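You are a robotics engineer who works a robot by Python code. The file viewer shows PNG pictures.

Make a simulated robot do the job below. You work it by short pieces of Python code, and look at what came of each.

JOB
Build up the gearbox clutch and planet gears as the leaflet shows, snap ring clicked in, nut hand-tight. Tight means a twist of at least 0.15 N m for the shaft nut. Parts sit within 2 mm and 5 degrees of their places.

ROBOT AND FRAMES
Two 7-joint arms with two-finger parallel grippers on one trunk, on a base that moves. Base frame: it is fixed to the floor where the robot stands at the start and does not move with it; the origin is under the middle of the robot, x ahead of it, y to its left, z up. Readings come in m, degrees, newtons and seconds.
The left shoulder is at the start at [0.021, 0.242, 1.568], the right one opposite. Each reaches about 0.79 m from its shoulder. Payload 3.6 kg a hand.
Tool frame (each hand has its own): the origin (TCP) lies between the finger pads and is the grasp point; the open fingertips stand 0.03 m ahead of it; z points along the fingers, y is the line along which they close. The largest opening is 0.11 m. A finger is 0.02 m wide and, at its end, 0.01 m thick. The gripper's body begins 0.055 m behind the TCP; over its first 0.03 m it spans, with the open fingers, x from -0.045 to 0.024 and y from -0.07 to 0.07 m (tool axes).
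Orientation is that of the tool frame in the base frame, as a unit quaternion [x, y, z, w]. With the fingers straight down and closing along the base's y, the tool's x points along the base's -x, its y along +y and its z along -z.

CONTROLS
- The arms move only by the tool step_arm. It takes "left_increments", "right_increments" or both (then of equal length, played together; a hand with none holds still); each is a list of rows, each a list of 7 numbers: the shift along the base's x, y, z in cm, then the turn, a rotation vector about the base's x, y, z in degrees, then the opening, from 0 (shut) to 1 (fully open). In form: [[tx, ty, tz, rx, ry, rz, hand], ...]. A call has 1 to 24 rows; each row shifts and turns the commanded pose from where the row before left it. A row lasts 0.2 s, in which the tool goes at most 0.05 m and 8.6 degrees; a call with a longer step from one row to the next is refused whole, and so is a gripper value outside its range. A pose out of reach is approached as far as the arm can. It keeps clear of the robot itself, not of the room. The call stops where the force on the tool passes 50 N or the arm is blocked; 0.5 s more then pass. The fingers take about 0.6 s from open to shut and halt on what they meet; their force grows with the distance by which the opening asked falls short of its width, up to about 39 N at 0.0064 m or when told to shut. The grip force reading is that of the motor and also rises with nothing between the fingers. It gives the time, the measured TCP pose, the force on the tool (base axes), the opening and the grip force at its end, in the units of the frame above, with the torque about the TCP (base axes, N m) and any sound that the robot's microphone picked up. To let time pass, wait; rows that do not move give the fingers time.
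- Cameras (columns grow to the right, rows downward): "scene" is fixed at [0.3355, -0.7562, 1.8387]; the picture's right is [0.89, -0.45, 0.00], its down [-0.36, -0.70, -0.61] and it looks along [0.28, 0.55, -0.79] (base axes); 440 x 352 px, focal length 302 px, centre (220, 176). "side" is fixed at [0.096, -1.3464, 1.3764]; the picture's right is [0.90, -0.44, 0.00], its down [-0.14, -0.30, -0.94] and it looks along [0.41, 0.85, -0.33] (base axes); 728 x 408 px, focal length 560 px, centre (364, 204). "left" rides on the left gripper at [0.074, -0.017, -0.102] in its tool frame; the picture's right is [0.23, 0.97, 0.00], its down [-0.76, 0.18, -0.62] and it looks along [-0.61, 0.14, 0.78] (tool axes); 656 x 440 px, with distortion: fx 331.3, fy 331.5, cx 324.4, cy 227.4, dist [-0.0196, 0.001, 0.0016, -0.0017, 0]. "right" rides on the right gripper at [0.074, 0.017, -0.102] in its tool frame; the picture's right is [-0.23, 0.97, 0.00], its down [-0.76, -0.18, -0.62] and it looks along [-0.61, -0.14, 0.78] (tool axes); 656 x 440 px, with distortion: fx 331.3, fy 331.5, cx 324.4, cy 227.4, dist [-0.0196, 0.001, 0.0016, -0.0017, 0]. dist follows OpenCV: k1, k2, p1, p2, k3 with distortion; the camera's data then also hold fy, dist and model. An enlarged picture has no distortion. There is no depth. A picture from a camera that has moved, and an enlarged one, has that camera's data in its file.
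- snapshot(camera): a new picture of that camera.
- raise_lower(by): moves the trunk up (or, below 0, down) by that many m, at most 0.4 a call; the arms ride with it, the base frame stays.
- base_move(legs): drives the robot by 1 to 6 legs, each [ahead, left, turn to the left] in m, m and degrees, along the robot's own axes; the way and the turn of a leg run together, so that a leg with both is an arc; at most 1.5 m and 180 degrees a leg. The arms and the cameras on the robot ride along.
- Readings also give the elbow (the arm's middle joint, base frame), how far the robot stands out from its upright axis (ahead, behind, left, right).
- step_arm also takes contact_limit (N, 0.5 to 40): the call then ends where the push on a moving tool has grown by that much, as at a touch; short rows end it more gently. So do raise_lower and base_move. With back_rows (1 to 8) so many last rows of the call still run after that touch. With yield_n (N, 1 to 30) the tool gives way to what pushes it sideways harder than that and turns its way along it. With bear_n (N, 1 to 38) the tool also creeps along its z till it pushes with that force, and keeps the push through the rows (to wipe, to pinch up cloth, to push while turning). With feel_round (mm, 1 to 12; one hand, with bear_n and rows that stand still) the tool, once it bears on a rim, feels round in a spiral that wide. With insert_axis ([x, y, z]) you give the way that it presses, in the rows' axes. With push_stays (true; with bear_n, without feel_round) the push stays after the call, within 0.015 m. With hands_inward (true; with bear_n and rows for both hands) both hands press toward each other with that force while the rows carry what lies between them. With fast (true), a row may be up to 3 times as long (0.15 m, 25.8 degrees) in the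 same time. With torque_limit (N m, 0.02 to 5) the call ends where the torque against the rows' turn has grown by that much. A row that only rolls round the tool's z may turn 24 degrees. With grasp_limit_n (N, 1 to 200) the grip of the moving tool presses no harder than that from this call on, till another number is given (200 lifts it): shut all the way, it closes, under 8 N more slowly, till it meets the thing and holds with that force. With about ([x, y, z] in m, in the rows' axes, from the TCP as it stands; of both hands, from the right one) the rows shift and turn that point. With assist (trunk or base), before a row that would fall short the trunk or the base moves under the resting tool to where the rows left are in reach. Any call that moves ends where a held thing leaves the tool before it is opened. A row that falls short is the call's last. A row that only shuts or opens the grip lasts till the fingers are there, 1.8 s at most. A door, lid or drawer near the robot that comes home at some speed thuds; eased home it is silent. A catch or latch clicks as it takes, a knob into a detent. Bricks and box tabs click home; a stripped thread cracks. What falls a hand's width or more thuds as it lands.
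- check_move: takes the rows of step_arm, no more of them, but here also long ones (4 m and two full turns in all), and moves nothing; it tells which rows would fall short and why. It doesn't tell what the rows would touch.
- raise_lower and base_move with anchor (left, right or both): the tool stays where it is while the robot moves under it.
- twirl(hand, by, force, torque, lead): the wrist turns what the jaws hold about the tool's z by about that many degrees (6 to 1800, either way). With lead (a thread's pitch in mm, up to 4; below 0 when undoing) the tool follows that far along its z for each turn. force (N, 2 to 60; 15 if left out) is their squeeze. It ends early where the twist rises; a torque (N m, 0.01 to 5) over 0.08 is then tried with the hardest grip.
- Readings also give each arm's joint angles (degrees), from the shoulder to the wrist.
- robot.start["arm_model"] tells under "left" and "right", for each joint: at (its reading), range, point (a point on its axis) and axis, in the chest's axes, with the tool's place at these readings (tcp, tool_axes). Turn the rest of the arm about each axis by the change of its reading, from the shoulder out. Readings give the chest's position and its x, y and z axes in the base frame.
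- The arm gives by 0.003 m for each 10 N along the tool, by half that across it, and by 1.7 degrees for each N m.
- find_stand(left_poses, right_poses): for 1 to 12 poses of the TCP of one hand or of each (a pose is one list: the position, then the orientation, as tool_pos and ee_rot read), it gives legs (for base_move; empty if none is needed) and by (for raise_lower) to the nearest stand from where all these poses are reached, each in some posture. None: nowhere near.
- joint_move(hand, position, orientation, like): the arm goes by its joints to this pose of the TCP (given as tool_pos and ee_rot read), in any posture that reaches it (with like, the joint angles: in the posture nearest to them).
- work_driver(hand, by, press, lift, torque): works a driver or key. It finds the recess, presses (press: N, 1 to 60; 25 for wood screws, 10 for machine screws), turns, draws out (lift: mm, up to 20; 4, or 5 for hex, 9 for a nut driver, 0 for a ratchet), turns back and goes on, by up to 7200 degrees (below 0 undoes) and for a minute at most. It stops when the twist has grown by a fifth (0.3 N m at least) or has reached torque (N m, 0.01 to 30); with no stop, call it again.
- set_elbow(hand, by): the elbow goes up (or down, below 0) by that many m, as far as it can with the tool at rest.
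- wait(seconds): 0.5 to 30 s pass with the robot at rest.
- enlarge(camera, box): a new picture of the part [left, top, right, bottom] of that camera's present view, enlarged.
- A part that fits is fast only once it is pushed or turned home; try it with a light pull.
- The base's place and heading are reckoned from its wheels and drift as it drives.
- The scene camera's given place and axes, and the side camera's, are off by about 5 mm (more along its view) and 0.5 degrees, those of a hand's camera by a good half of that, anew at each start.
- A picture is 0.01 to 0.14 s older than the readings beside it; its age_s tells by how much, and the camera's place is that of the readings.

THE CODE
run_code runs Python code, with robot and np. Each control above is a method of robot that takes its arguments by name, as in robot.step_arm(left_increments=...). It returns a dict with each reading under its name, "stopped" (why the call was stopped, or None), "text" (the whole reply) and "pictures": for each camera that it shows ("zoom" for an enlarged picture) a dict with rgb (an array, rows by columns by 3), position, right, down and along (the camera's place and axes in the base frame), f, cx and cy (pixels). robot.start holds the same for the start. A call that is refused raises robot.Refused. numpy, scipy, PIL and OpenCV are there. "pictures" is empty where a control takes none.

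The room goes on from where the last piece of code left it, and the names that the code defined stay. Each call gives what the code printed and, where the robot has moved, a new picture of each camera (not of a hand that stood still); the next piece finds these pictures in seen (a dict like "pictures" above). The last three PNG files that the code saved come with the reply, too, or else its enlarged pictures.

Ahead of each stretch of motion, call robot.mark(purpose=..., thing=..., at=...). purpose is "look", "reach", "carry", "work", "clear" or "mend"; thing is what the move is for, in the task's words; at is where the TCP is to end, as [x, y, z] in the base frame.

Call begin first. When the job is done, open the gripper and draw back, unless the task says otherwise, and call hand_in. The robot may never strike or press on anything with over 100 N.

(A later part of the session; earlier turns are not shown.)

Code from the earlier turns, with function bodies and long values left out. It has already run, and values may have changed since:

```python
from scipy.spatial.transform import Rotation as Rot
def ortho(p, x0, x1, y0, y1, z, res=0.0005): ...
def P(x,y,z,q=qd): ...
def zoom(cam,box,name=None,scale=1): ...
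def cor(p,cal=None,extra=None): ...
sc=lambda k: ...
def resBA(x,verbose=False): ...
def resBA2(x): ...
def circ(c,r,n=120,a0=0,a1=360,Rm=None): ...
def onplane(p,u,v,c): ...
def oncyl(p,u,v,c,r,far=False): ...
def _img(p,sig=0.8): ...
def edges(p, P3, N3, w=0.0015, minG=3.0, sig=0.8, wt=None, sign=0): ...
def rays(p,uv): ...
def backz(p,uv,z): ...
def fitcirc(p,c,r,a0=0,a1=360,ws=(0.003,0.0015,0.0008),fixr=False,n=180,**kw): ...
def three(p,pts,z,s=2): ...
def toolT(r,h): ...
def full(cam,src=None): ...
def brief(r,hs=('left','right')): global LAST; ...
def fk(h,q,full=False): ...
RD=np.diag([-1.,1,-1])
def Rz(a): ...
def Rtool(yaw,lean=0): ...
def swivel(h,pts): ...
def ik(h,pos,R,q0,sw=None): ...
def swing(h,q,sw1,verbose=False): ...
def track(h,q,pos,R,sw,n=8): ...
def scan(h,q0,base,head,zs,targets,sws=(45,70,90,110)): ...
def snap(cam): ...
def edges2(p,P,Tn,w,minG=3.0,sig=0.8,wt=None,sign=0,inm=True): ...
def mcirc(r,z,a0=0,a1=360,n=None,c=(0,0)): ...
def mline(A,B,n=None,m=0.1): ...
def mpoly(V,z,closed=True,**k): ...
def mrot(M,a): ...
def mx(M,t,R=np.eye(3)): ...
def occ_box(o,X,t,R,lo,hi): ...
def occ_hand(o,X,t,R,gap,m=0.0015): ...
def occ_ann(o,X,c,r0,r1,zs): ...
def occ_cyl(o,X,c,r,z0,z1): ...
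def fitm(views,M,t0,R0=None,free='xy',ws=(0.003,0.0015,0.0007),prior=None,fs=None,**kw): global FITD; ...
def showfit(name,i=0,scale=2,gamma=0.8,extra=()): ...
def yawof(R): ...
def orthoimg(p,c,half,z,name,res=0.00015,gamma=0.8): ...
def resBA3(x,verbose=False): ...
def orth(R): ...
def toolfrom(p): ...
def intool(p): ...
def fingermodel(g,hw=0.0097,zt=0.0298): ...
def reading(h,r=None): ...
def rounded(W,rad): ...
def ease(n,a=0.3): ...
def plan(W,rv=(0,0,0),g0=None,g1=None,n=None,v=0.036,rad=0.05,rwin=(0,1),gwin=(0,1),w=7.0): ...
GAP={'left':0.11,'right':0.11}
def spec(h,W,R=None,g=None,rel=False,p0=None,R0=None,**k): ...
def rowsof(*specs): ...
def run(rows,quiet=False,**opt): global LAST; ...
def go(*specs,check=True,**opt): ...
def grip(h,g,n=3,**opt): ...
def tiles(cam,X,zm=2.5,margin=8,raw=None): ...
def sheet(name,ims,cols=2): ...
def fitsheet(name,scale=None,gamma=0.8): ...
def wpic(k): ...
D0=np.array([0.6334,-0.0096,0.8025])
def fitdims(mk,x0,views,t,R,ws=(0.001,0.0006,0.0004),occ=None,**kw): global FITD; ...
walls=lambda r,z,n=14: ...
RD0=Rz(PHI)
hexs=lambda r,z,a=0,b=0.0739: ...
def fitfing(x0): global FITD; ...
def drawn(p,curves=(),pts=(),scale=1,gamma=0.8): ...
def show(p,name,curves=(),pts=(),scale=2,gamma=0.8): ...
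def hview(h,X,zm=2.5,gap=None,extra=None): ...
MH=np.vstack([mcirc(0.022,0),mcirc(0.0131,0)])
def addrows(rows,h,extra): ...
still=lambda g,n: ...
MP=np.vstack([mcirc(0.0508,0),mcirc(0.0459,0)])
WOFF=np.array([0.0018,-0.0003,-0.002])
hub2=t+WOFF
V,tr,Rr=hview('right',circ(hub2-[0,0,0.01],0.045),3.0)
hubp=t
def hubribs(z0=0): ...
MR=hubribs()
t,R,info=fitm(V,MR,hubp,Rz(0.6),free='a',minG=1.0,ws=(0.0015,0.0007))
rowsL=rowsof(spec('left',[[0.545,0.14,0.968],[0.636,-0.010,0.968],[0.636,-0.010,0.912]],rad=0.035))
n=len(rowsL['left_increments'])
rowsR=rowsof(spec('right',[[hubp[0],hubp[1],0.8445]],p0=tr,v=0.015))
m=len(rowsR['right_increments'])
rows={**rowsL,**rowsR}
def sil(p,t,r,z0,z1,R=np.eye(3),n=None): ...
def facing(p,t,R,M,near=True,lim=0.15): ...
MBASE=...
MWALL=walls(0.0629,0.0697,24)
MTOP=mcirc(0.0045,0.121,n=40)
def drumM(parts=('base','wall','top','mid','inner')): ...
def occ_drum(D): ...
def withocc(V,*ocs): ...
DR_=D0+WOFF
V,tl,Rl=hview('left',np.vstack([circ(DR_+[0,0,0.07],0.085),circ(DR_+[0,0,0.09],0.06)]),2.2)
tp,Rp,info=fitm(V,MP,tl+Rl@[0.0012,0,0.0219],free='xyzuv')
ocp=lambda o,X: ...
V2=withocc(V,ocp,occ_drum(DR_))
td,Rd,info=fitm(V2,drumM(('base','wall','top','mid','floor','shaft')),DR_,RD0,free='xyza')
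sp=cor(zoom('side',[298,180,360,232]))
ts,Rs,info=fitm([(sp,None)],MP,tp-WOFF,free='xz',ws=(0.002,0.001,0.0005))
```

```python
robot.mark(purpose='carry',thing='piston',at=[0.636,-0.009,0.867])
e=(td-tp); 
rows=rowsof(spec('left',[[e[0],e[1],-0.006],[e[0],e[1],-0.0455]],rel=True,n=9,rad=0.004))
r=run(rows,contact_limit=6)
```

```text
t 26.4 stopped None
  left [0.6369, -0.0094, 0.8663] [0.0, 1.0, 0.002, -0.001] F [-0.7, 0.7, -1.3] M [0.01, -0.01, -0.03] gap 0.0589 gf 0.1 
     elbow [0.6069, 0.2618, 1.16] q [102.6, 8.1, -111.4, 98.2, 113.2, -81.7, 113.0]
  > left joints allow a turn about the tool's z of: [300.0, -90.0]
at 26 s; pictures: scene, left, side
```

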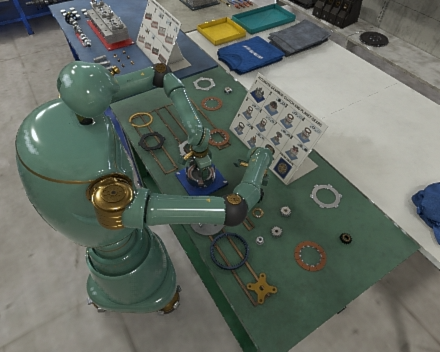

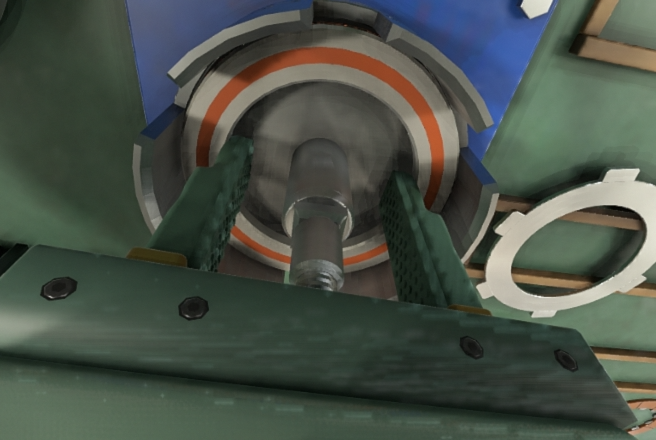

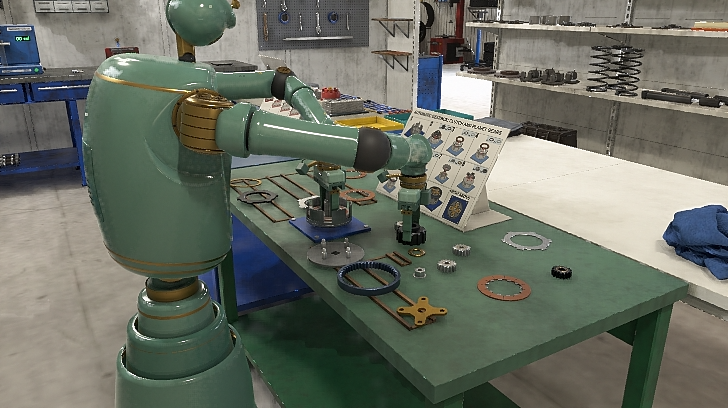

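```python
robot.mark(purpose='clear',thing='piston',at=list(reading('left')[0]))
r=grip('left',0.050,3)
V,tl,Rl=hview('left',circ(DR_+[0,0,0.06],0.075),2.0)
td,Rd,info=fitm(withocc(V,occ_drum(DR_)),drumM(('base','wall','mid','inner')),td,RD0,free='xyza'); print('drum',td,yawof(Rd),info)
tp,Rp,info=fitm(V,MP,td+[0,0,0.0375],free='xyzuv',ws=(0.002,0.001,0.0005)); print('piston',(tp-td)*1000,info)
fitsheet('l1.png')
zoom('side',[298,180,360,232],'l2.png',2);
```

```text
t 27.1 stopped None
  left [0.6368, -0.0091, 0.8667] [0.0, 1.0, 0.002, -0.002] F [0.2, 0.3, -0.2] M [0.0, -0.03, -0.01] gap 0.0497 gf 0.0 
     elbow [0.6074, 0.2612, 1.1626] q [102.6, 8.2, -111.4, 98.2, 113.3, -81.7, 113.0]
  > left joints allow a turn about the tool's z of: [300.0, -90.0]
drum [ 0.6352 -0.0086  0.7992] 4.779752007568649 {'n': 1168, 'found': 189, 'inl': 174, 'rms': 0.143, 'd': array([ 0.16, -0.12,  0.08,  0.  ,  0.  ,  0.03]), 'sd': array([0.04, 0.04, 0.08, 0.08])}
piston [ 0.3068  0.3981 37.9514] {'n': 1080, 'found': 283, 'inl': 283, 'rms': 0.055, 'd': array([ 0.31,  0.4 ,  0.45,  0.08, -0.06,  0.  ]), 'sd': array([0.03, 0.03, 0.09, 0.16, 0.19])}
at 27 s; pictures: scene, left, side, l1.png, l2.png
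```

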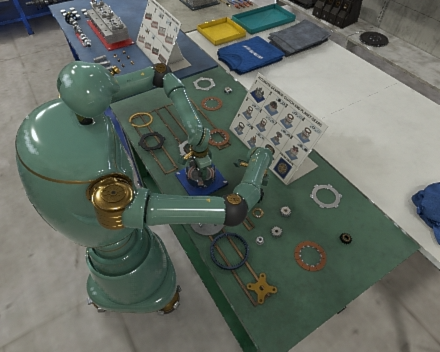

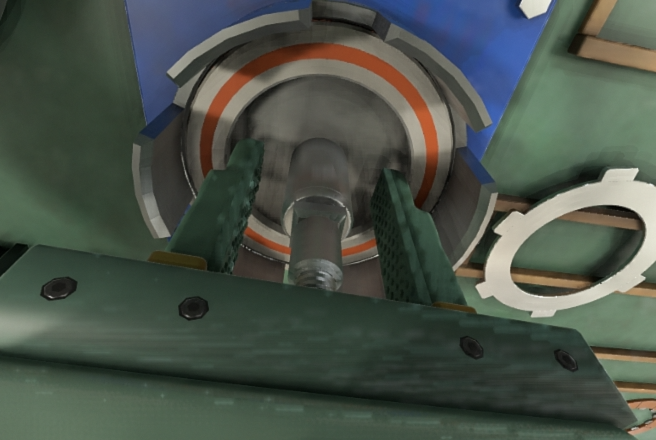

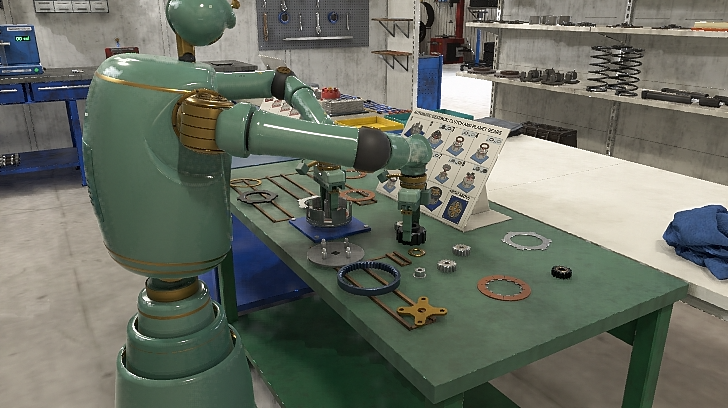

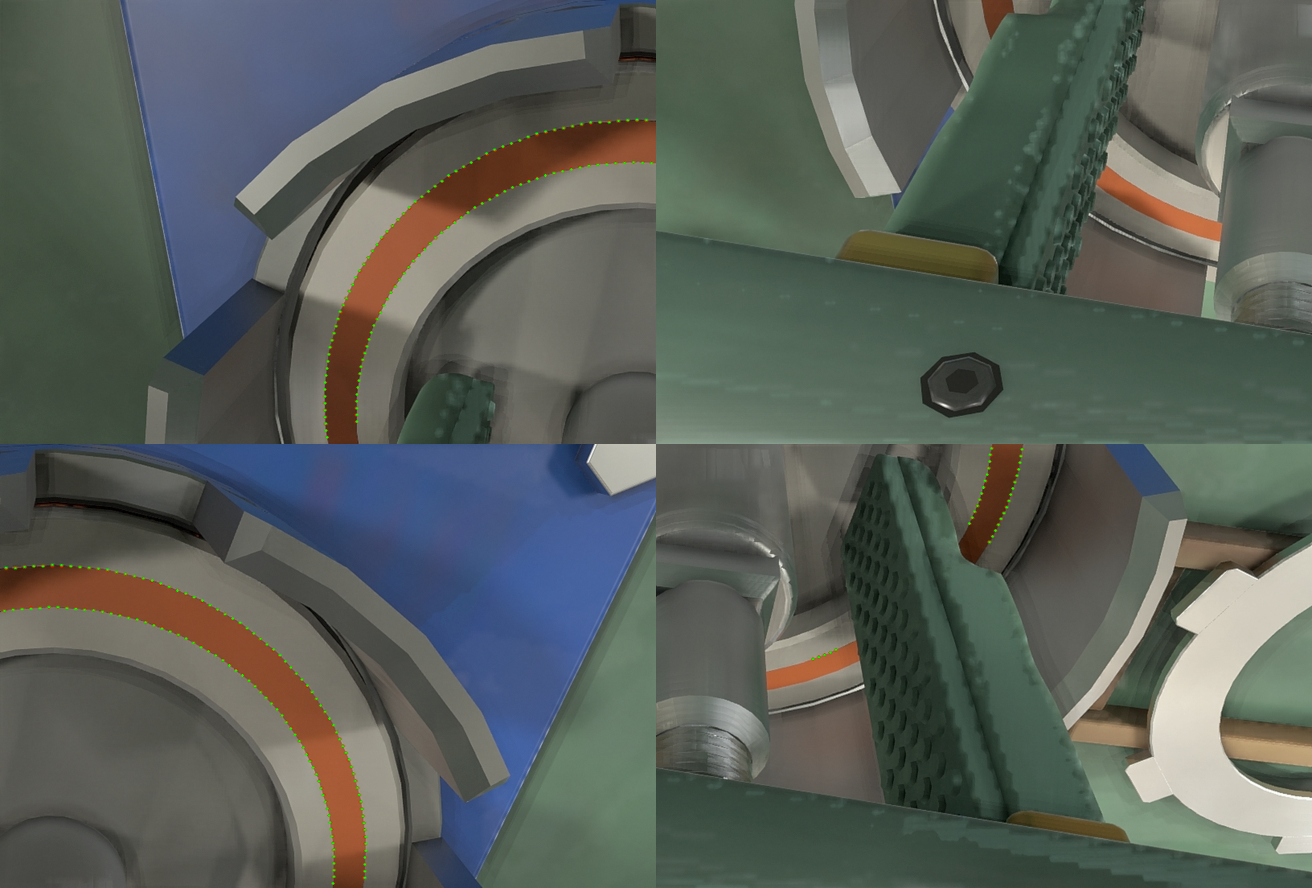

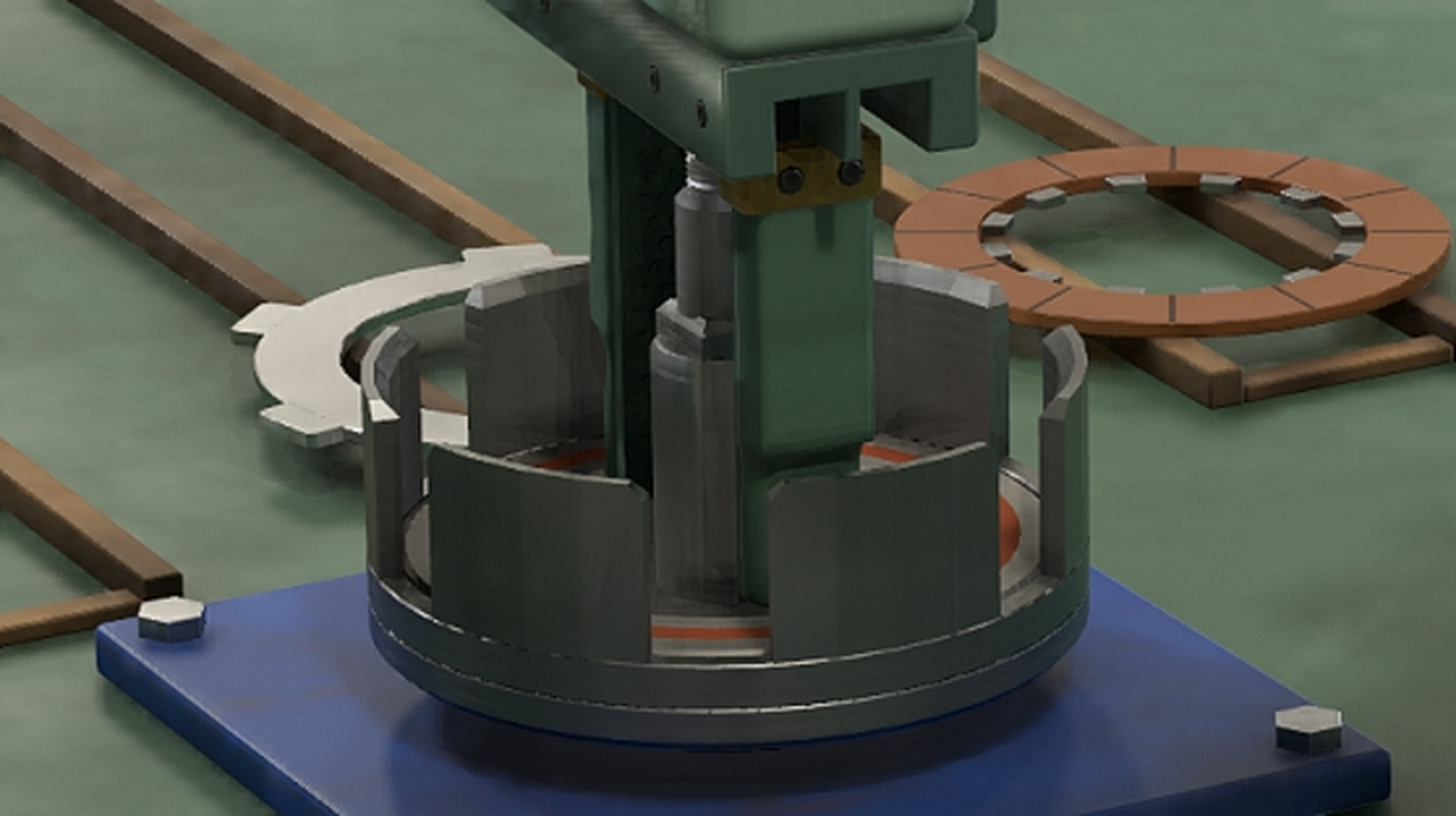

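```python
DRL=td.copy()
V,tr,Rr=hview('right',circ(hubp-[0,0,0.01],0.045),3.0)
t,R,info=fitm(V,MH,hubp,free='xyzuv',minG=1.5,prior={'u':0.01,'v':0.01}); hubin=Rr.T@(t-tr); print('hub in tool',hubin,info)
t2,R2,info=fitm(V,MR,t,Rz(0.6),free='a',minG=1.0,ws=(0.0015,0.0007)); hubyaw=yawof(R2)-yawof(Rr@RD); print('rib - tool yaw',hubyaw,info)
yw=4.75-hubyaw; tgt=np.array([0.635,-0.009,0.7995+0.085+0.040])-Rtool(yw)@hubin; print(yw,tgt)
robot.mark(purpose='carry',thing='hub',at=list(tgt))
r=go(spec('left',[[0.637,-0.009,0.968],[0.671,0.169,0.968],[0.671,0.169,0.872]],g=0.048,rad=0.03),
     spec('right',[[0.785,-0.18,0.982],[tgt[0],tgt[1],0.982],tgt],R=Rtool(yw),rad=0.018))
```

```text
hub in tool [-0.0008 -0.      0.0047] {'n': 652, 'found': 188, 'inl': 182, 'rms': 0.094, 'd': array([-0.3 , -1.93,  1.27, -0.02,  0.  ,  0.  ]), 'sd': array([0.11, 0.15, 0.24, 0.28, 0.29])}
rib - tool yaw 45.39852934620776 {'n': 324, 'found': 91, 'inl': 80, 'rms': 0.15, 'd': array([0.  , 0.  , 0.  , 0.  , 0.  , 0.03]), 'sd': array([0.09])}
-40.64852934620776 [ 0.6344 -0.0084  0.9292]
t 31.0 stopped None
  left [0.6689, 0.1687, 0.8729] [0.001, 1.0, -0.001, 0.002] F [0.2, -0.1, -0.5] M [-0.04, 0.02, 0.02] gap 0.0482 gf 0.0 
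     elbow [0.555, 0.4159, 1.1588] q [102.1, 39.0, -110.7, 109.6, 109.3, -84.4, 95.6]
  right [0.6363, -0.0088, 0.9299] [0.348, 0.937, -0.001, 0.0] F [-1.0, 0.7, -5.9] M [0.02, -0.02, 0.02] gap 0.0761 gf 38.3 
     elbow [0.5993, -0.2976, 1.1325] q [95.6, 15.1, -92.3, 103.9, -128.6, 106.3, -84.1]
  > left joints allow a turn about the tool's z of: [280.0, -80.0]
  > right joints allow a turn about the tool's z of: [280.0, -90.0]
at 31 s; pictures: scene, right, left, side, 134_zoom.png, 135_zoom.png, 136_zoom.png
```

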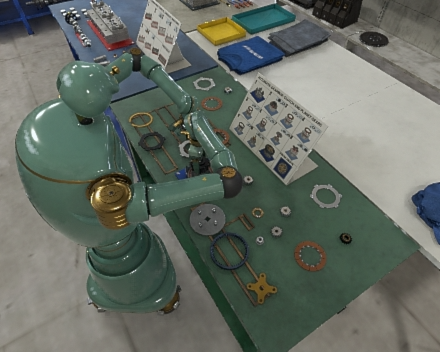

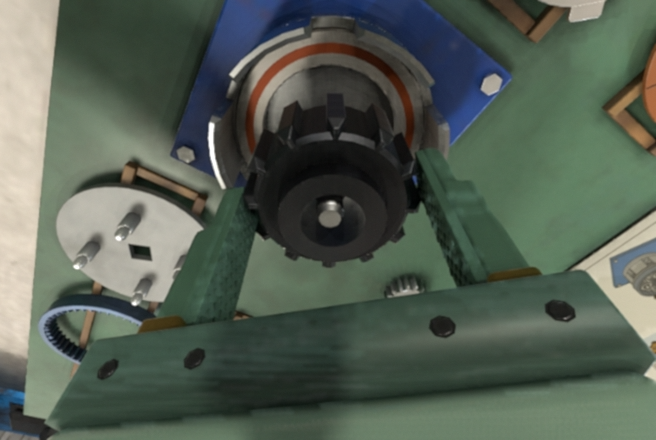

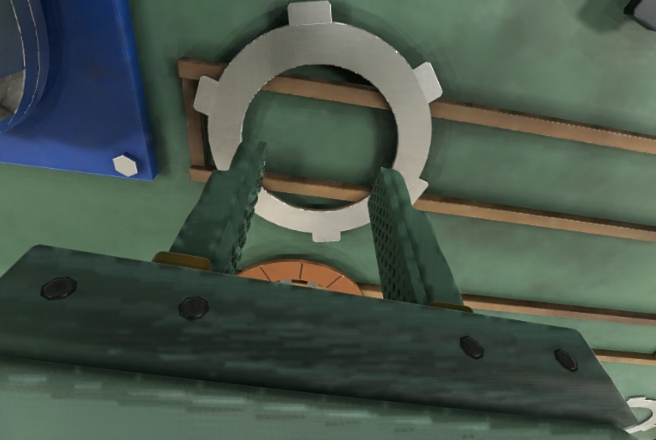

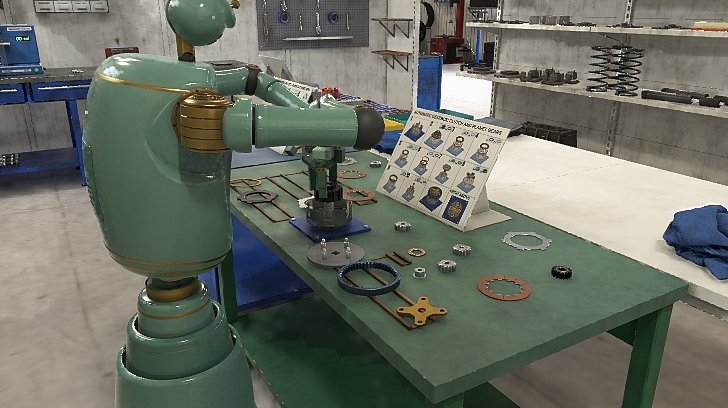

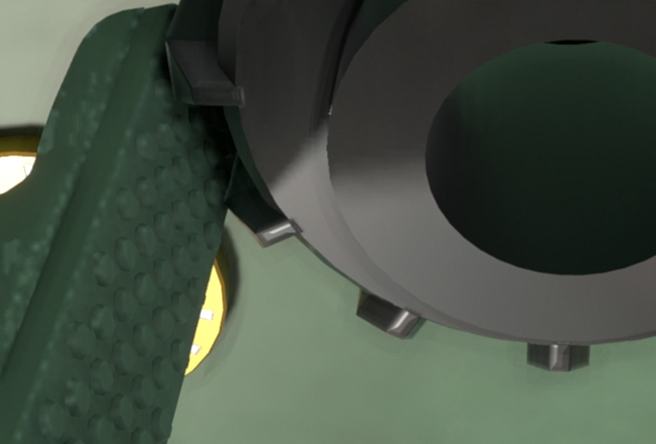

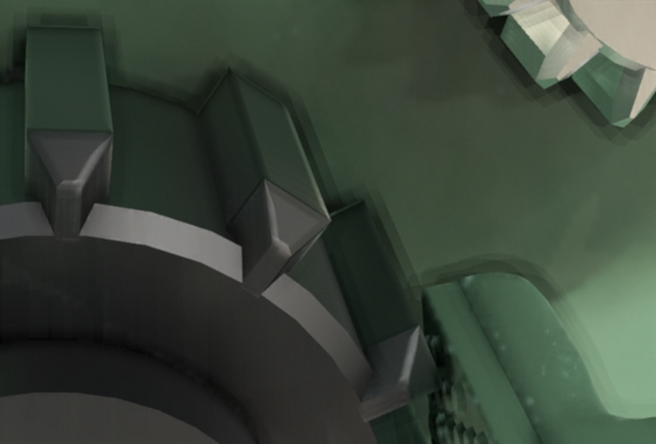

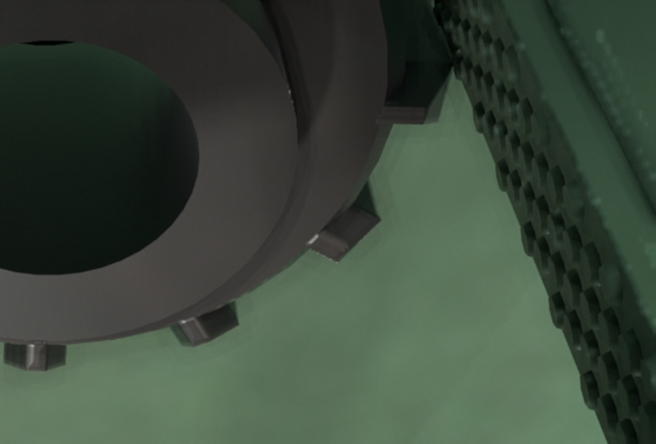

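```python
V,tr,Rr=hview('right',np.vstack([circ(DRL+[0,0,0.014],0.11),circ(DRL+[0,0,0.125],0.04)]),2.2)
th,Rh,info=fitm(V,MH,tr+Rr@hubin,Rr@RD,free='xyz',minG=1.5,ws=(0.001,0.0005)); print('hub',th,info,Rr.T@(th-tr))
och=lambda o,X:(occ_cyl(o,X,th,0.041,th[2]-0.041,th[2]-0.008))&(X[:,2]<th[2]-0.02)
def drumP(parts,extra):
    f=drumM(parts); return lambda p,t,R:np.vstack([f(p,t,R),extra])
td,Rd,info=fitm(withocc(V,och,occ_drum(DRL)),drumM(('base','wall','top')),DRL,RD0,free='xyza'); print('drum',td,yawof(Rd),info); fitsheet('l1.png',gamma=0.6)
print('hub - drum',(th-td)*1000,'tilt',np.degrees(Rot.from_matrix(Rr@Rtool(yawof(Rr@RD)).T).as_rotvec()))
tt,_,info=fitm(V,MTOP,td,RD0,free='xy',ws=(0.001,0.0005)); print('hub - shaft top',(th-tt)*1000,info)
sp=cor(zoom('side',[298,180,360,232]))
ts,Rs,info=fitm([(sp,None)],lambda p,t,R:np.vstack([sil(p,t,0.022,-0.008,0),facing(p,t,R,mcirc(0.022,0),True,-0.5),mcirc(0.0131,0)]),th-td+D0,free='xz',ws=(0.001,0.0005),minG=1.5); print('side',(ts-D0)*1000,info)
show(sp,'l2.png',[mx(MH,ts),mx(MR,ts,RD0),mx(MWALL,D0,RD0)],gamma=0.6)
def steelM(ri=0.0405,ro=0.0573,rt=0.0643,hw=0.0085):
    one=np.vstack([mcirc(ro,0,12,48,24),mline([rt,-hw,0],[rt,hw,0],n=8,m=0.15),mline([ro,hw,0],[rt,hw,0],n=5,m=0.2),mline([ro,-hw,0],[rt,-hw,0],n=5,m=0.2)])
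    return np.vstack([mcirc(ri,0,n=200)]+[mrot(one,60*k) for k in range(6)])
VL,tl,Rl=hview('left',circ([0.671,0.169,0.811],0.068),2.0)
t1,R1,info=fitm(VL,steelM(),[0.671,0.169,0.811],Rz(16.6),free='xyza'); print('steel1',t1,yawof(R1),info,'tool',tl,yawof(Rl@RD))
print(fitdims(lambda x:steelM(*x),[0.0405,0.0573,0.0643,0.0085],VL,t1,R1)); fitsheet('l3.png')
```

```text
hub [ 0.6361 -0.0088  0.9233] {'n': 648, 'found': 200, 'inl': 198, 'rms': 0.103, 'd': array([0.  , 0.02, 0.03, 0.  , 0.  , 0.  ]), 'sd': array([0.07, 0.08, 0.14])} [-0.0008 -0.      0.0047]
drum [ 0.6355 -0.0098  0.7994] 4.6326039117632325 {'n': 1256, 'found': 280, 'inl': 222, 'rms': 0.117, 'd': array([ 0.29, -1.21,  0.18,  0.  ,  0.  , -0.12]), 'sd': array([0.04, 0.04, 0.08, 0.04])}
hub - drum [  0.6039   1.0091 123.9629] tilt [-0.1337  0.0102 -0.0001]
hub - shaft top [  0.5284   0.9286 123.9629] {'n': 160, 'found': 80, 'inl': 80, 'rms': 0.046, 'd': array([0.08, 0.08, 0.  , 0.  , 0.  , 0.  ]), 'sd': array([0.05, 0.05])}
side [  0.3174   1.0091 123.7603] {'n': 156, 'found': 83, 'inl': 82, 'rms': 0.079, 'd': array([-0.29,  0.  , -0.2 ,  0.  ,  0.  ,  0.  ]), 'sd': array([0.07, 0.04])}
steel1 [0.6707 0.1694 0.809 ] 16.794116937114325 {'n': 674, 'found': 431, 'inl': 408, 'rms': 0.083, 'd': array([-0.25,  0.38, -1.96,  0.  ,  0.  ,  0.19]), 'sd': array([0.03, 0.02, 0.06, 0.06])} tool [0.6681 0.1694 0.8708] 0.13458167475756502
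(array([0.0405, 0.0573, 0.0643, 0.0086]), 418, 418, 0.05)
at 31 s; pictures: l1.png, l2.png, l3.png
```

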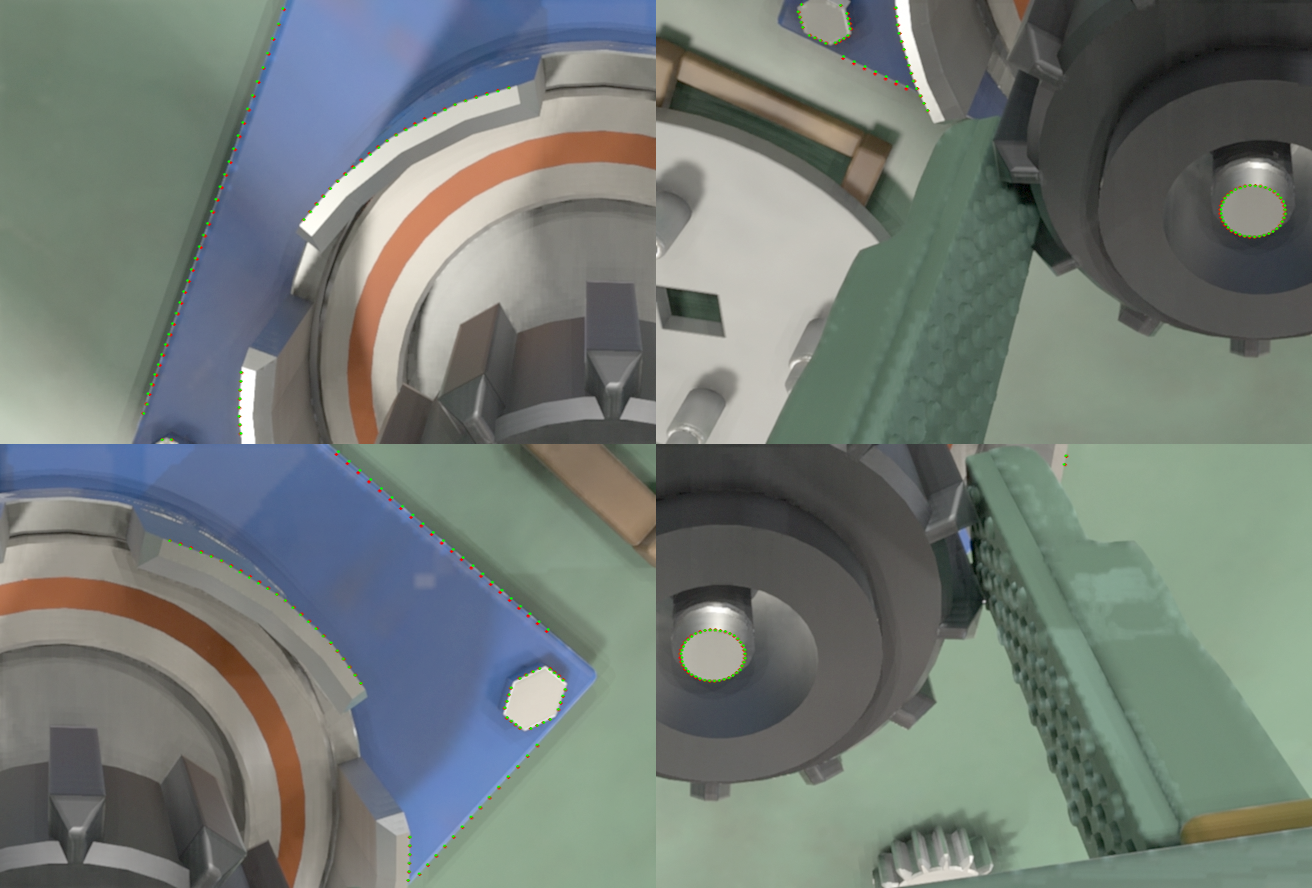

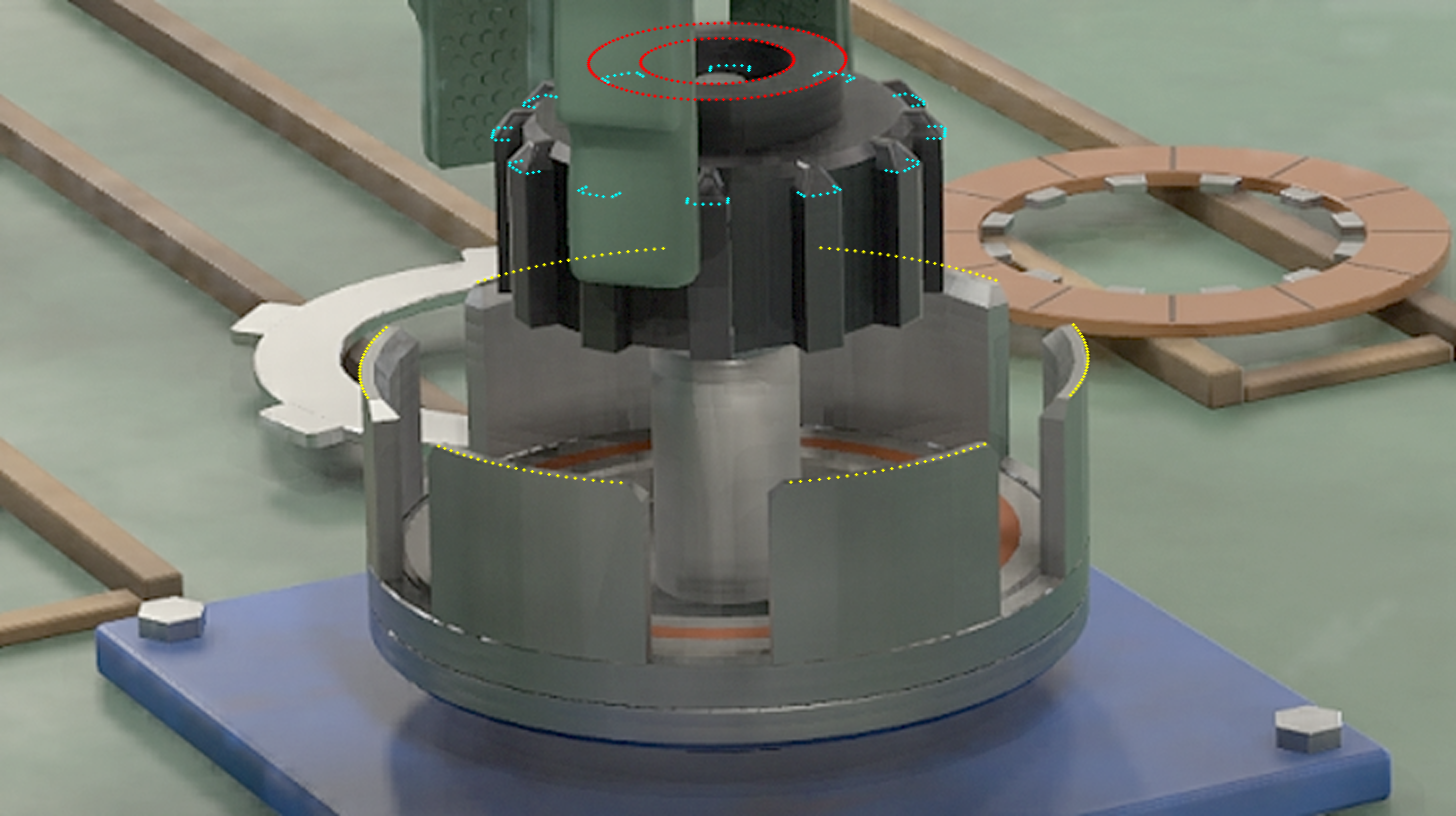

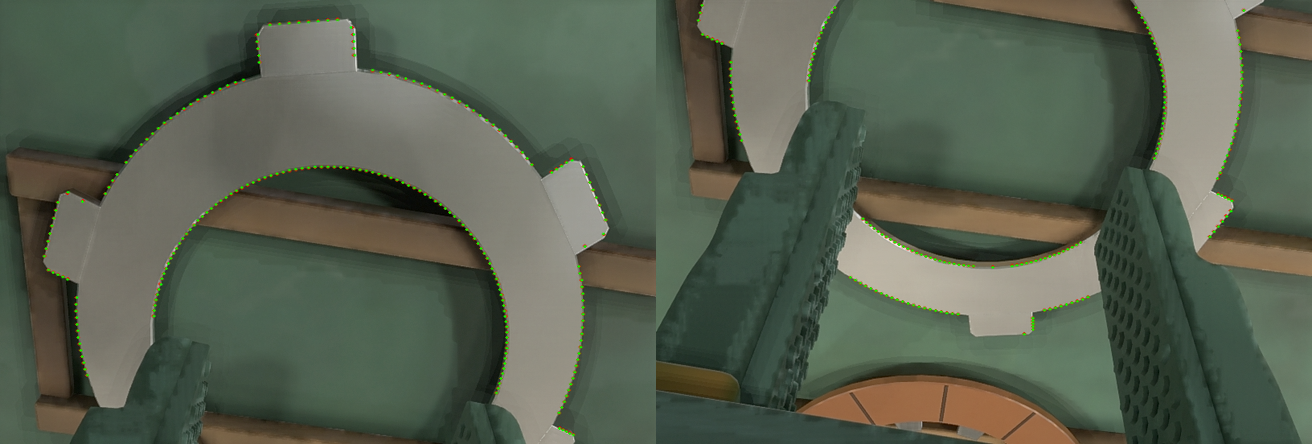

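```python
DRR=td.copy(); e=(tt-th)
robot.mark(purpose='carry',thing='hub',at=[0.635,-0.0098,0.874])
rows=rowsof(spec('right',[[e[0],e[1],-0.003],[e[0],e[1],-0.056]],rel=True,n=12,rad=0.003),spec('left',[[t1[0],t1[1],0.845],[t1[0],t1[1],0.837]],p0=tl,n=12,rad=0.01))
r=run(rows,contact_limit=10)
```

```text
t 34.1 stopped None
  right [0.6356, -0.0092, 0.8763] [0.348, 0.937, -0.001, 0.0] F [2.7, -1.0, -0.4] M [0.08, 0.09, -0.07] gap 0.0761 gf 38.7 
     elbow [0.5972, -0.2919, 1.1021] q [90.2, 14.7, -96.0, 101.9, -132.2, 101.0, -82.3]
  left [0.6735, 0.1686, 0.8393] [0.001, 1.0, -0.001, 0.002] F [0.7, 0.6, -0.3] M [0.01, -0.02, -0.01] gap 0.0482 gf 0.1 
     elbow [0.5542, 0.4135, 1.1349] q [97.7, 37.8, -111.2, 106.2, 104.8, -81.5, 93.7]
  > left joints allow a turn about the tool's z of: [270.0, -80.0]
  > right joints allow a turn about the tool's z of: [270.0, -100.0]
at 34 s; pictures: scene, right, left, side
```

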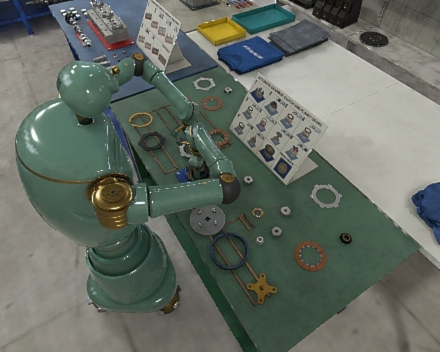

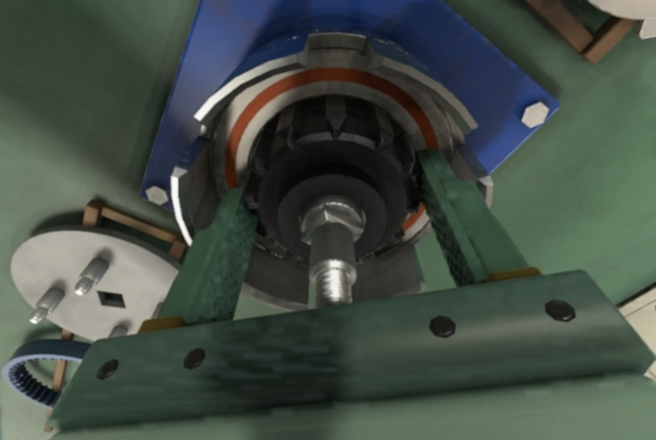

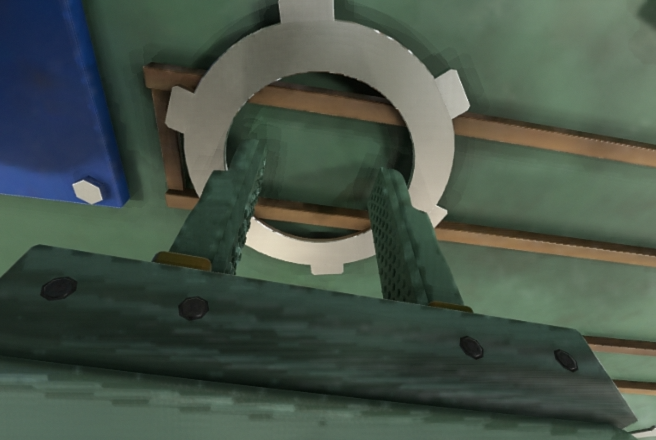

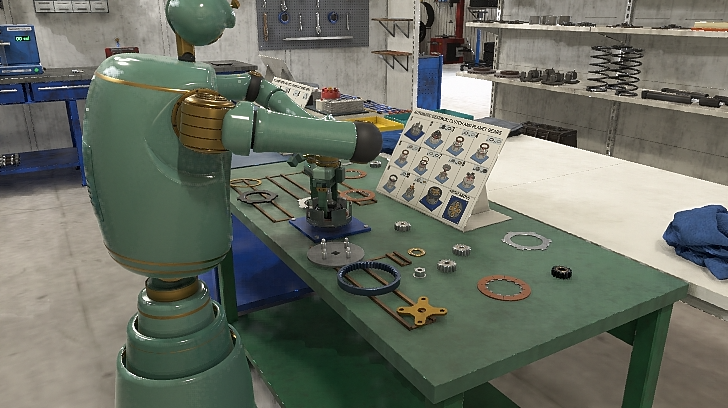

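```python
V,tr,Rr=hview('right',np.vstack([circ(DRR+[0,0,0.014],0.11),circ(DRR+[0,0,0.07],0.04)]),2.0)
th=tr+Rr@hubin
td,Rd,info=fitm(withocc(V,lambda o,X:occ_cyl(o,X,th,0.041,th[2]-0.041,th[2]-0.008),occ_drum(DRR)),drumM(('base','wall','mid')),DRR,RD0,free='xyza'); print('drum',td,yawof(Rd),info)
th2,Rh,info=fitm(V,mcirc(0.022,0),th,free='z',minG=1.2,ws=(0.001,0.0005)); print('hub - drum',(th-td)*1000,(th2-td)*1000,info)
MS=steelM(hw=0.0086)
VL,tl,Rl=hview('left',circ([0.671,0.169,0.811],0.068),2.0)
t1,R1,info=fitm(VL,MS,t1,R1,free='xyza'); print('steel1',t1,yawof(R1),info,'tool',tl,yawof(Rl@RD),'in tool',Rl.T@(t1-tl))
show(cor(zoom('side',[298,180,360,232])),'l2.png',gamma=0.6)
```

```text
drum [ 0.6357 -0.01    0.7991] 4.54533061579934 {'n': 1068, 'found': 205, 'inl': 163, 'rms': 0.097, 'd': array([ 0.21, -0.19, -0.31,  0.  ,  0.  , -0.2 ]), 'sd': array([0.03, 0.04, 0.08, 0.04])}
hub - drum [-0.0566  0.4946 70.6132] [-0.0566  0.4946 70.566 ] {'n': 384, 'found': 93, 'inl': 93, 'rms': 0.058, 'd': array([ 0.  ,  0.  , -0.05,  0.  ,  0.  ,  0.  ]), 'sd': array([0.06])}
steel1 [0.6696 0.1685 0.8096] 16.585823972980165 {'n': 534, 'found': 373, 'inl': 319, 'rms': 0.09, 'd': array([-1.13, -0.87,  0.58,  0.  ,  0.  , -0.21]), 'sd': array([0.03, 0.02, 0.06, 0.07])} tool [0.6715 0.1693 0.8387] 0.1231049435521932 in tool [ 0.0019 -0.0008  0.0291]
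at 34 s; pictures: l2.png
```

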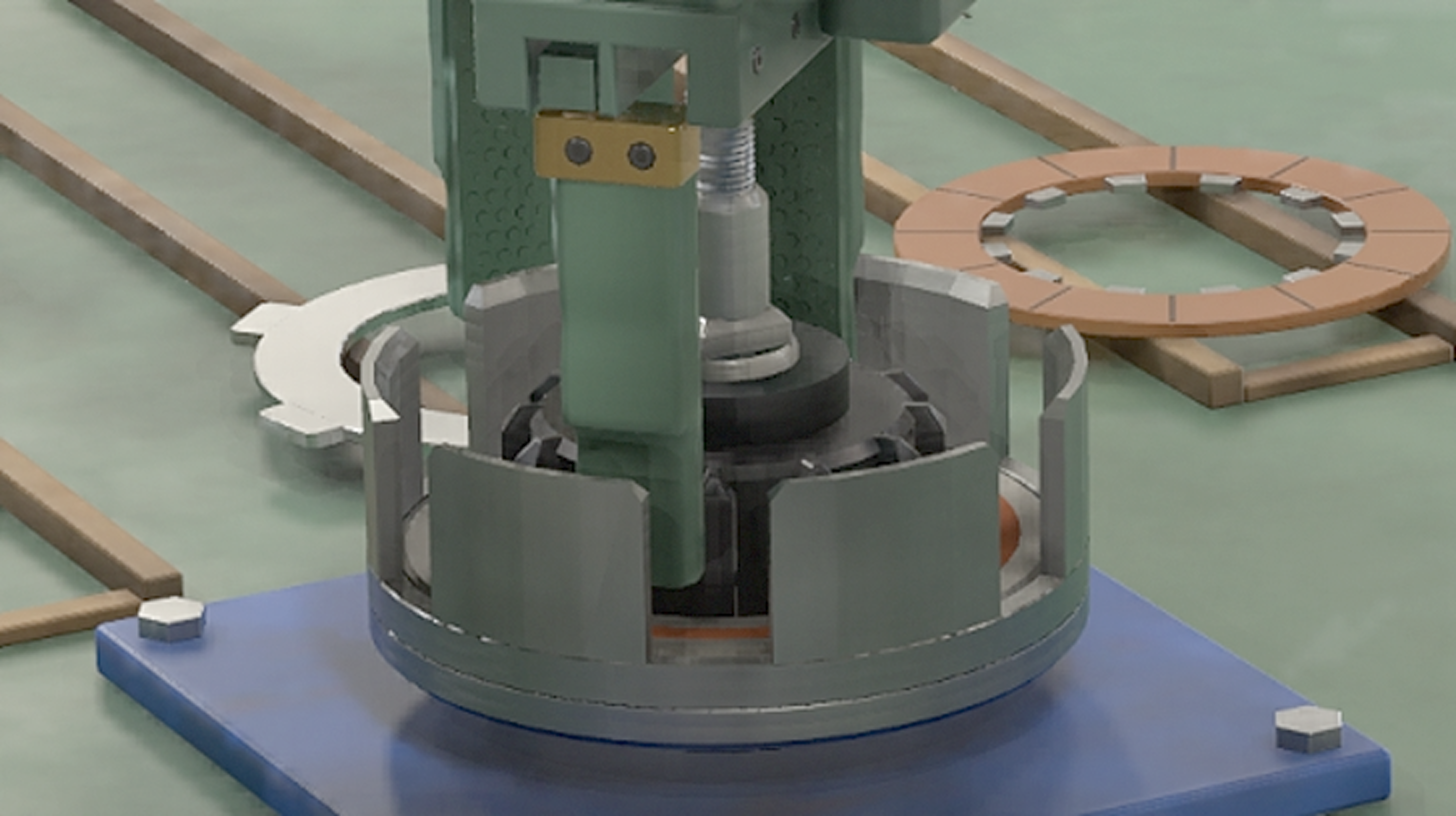

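```python
robot.mark(purpose='reach',thing='steel plate',at=[0.6696,0.1685,0.837])
d=t1-tl
L=[[d[0]*50,d[1]*50,-0.09,0,0,0,0.048/0.11],[d[0]*50,d[1]*50,-0.08,0,0,0,0.052/0.11]]+still(0.052,1)+still(0.058,1)+still(0.0635,3)+[[0,0,z,0,0,0,0.0635/0.11] for z in(0.2,0.5,0.7,0.5,0.2)]
Rr_=still(0.084,2)+plan([[0,0,0],[0,0,0.105],[0.03,-0.20,0.105]],g0=0.084,n=10,rad=0.025)
print(np.abs(np.array(Rr_)[:,:3]).max(0))
r=run({'left_increments':L,'right_increments':Rr_})
VL,tl,Rl=hview('left',circ(reading('left')[0]-[0,0,0.028],0.068),2.0)
t1,R1,info=fitm(VL,MS,tl+Rl@[0,0,0.0275],R1,free='xyzuva'); print('steel1',t1,yawof(R1),info,'tool',tl,yawof(Rl@RD),'in tool',Rl.T@(t1-tl))
show(cor(zoom('side',[298,170,360,222])),'l2.png',gamma=0.8)
```

```text
[0.6002 4.0012 3.506 ]
t 38.1 stopped None
  left [0.6722, 0.1674, 0.8586] [0.0, 1.0, -0.001, 0.001] F [0.0, 0.5, -1.5] M [-0.01, -0.01, 0.01] gap 0.0616 gf 0.0 
     elbow [0.5561, 0.4128, 1.1515] q [100.3, 38.3, -110.7, 108.1, 107.7, -83.5, 94.9]
  right [0.6651, -0.2086, 0.9782] [0.348, 0.937, -0.001, 0.0] F [0.4, -0.1, 0.1] M [0.01, -0.01, -0.02] gap 0.0837 gf 0.0 
     elbow [0.5167, -0.4591, 1.1786] q [105.7, 49.0, -94.6, 114.7, -120.7, 107.0, -107.9]
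  > left joints allow a turn about the tool's z of: [270.0, -80.0]
  > right joints allow a turn about the tool's z of: [310.0, -70.0]
steel1 [0.6721 0.1669 0.8303] 16.48458651412614 {'n': 462, 'found': 320, 'inl': 268, 'rms': 0.085, 'd': array([-0.01,  0.05,  1.21,  0.02, -0.34, -0.1 ]), 'sd': array([0.03, 0.04, 0.07, 0.12, 0.15, 0.08])} tool [0.6721 0.1669 0.8566] 0.12685415336872594 in tool [0.     0.0001 0.0263]
at 38 s; pictures: scene, right, left, side, l2.png
```

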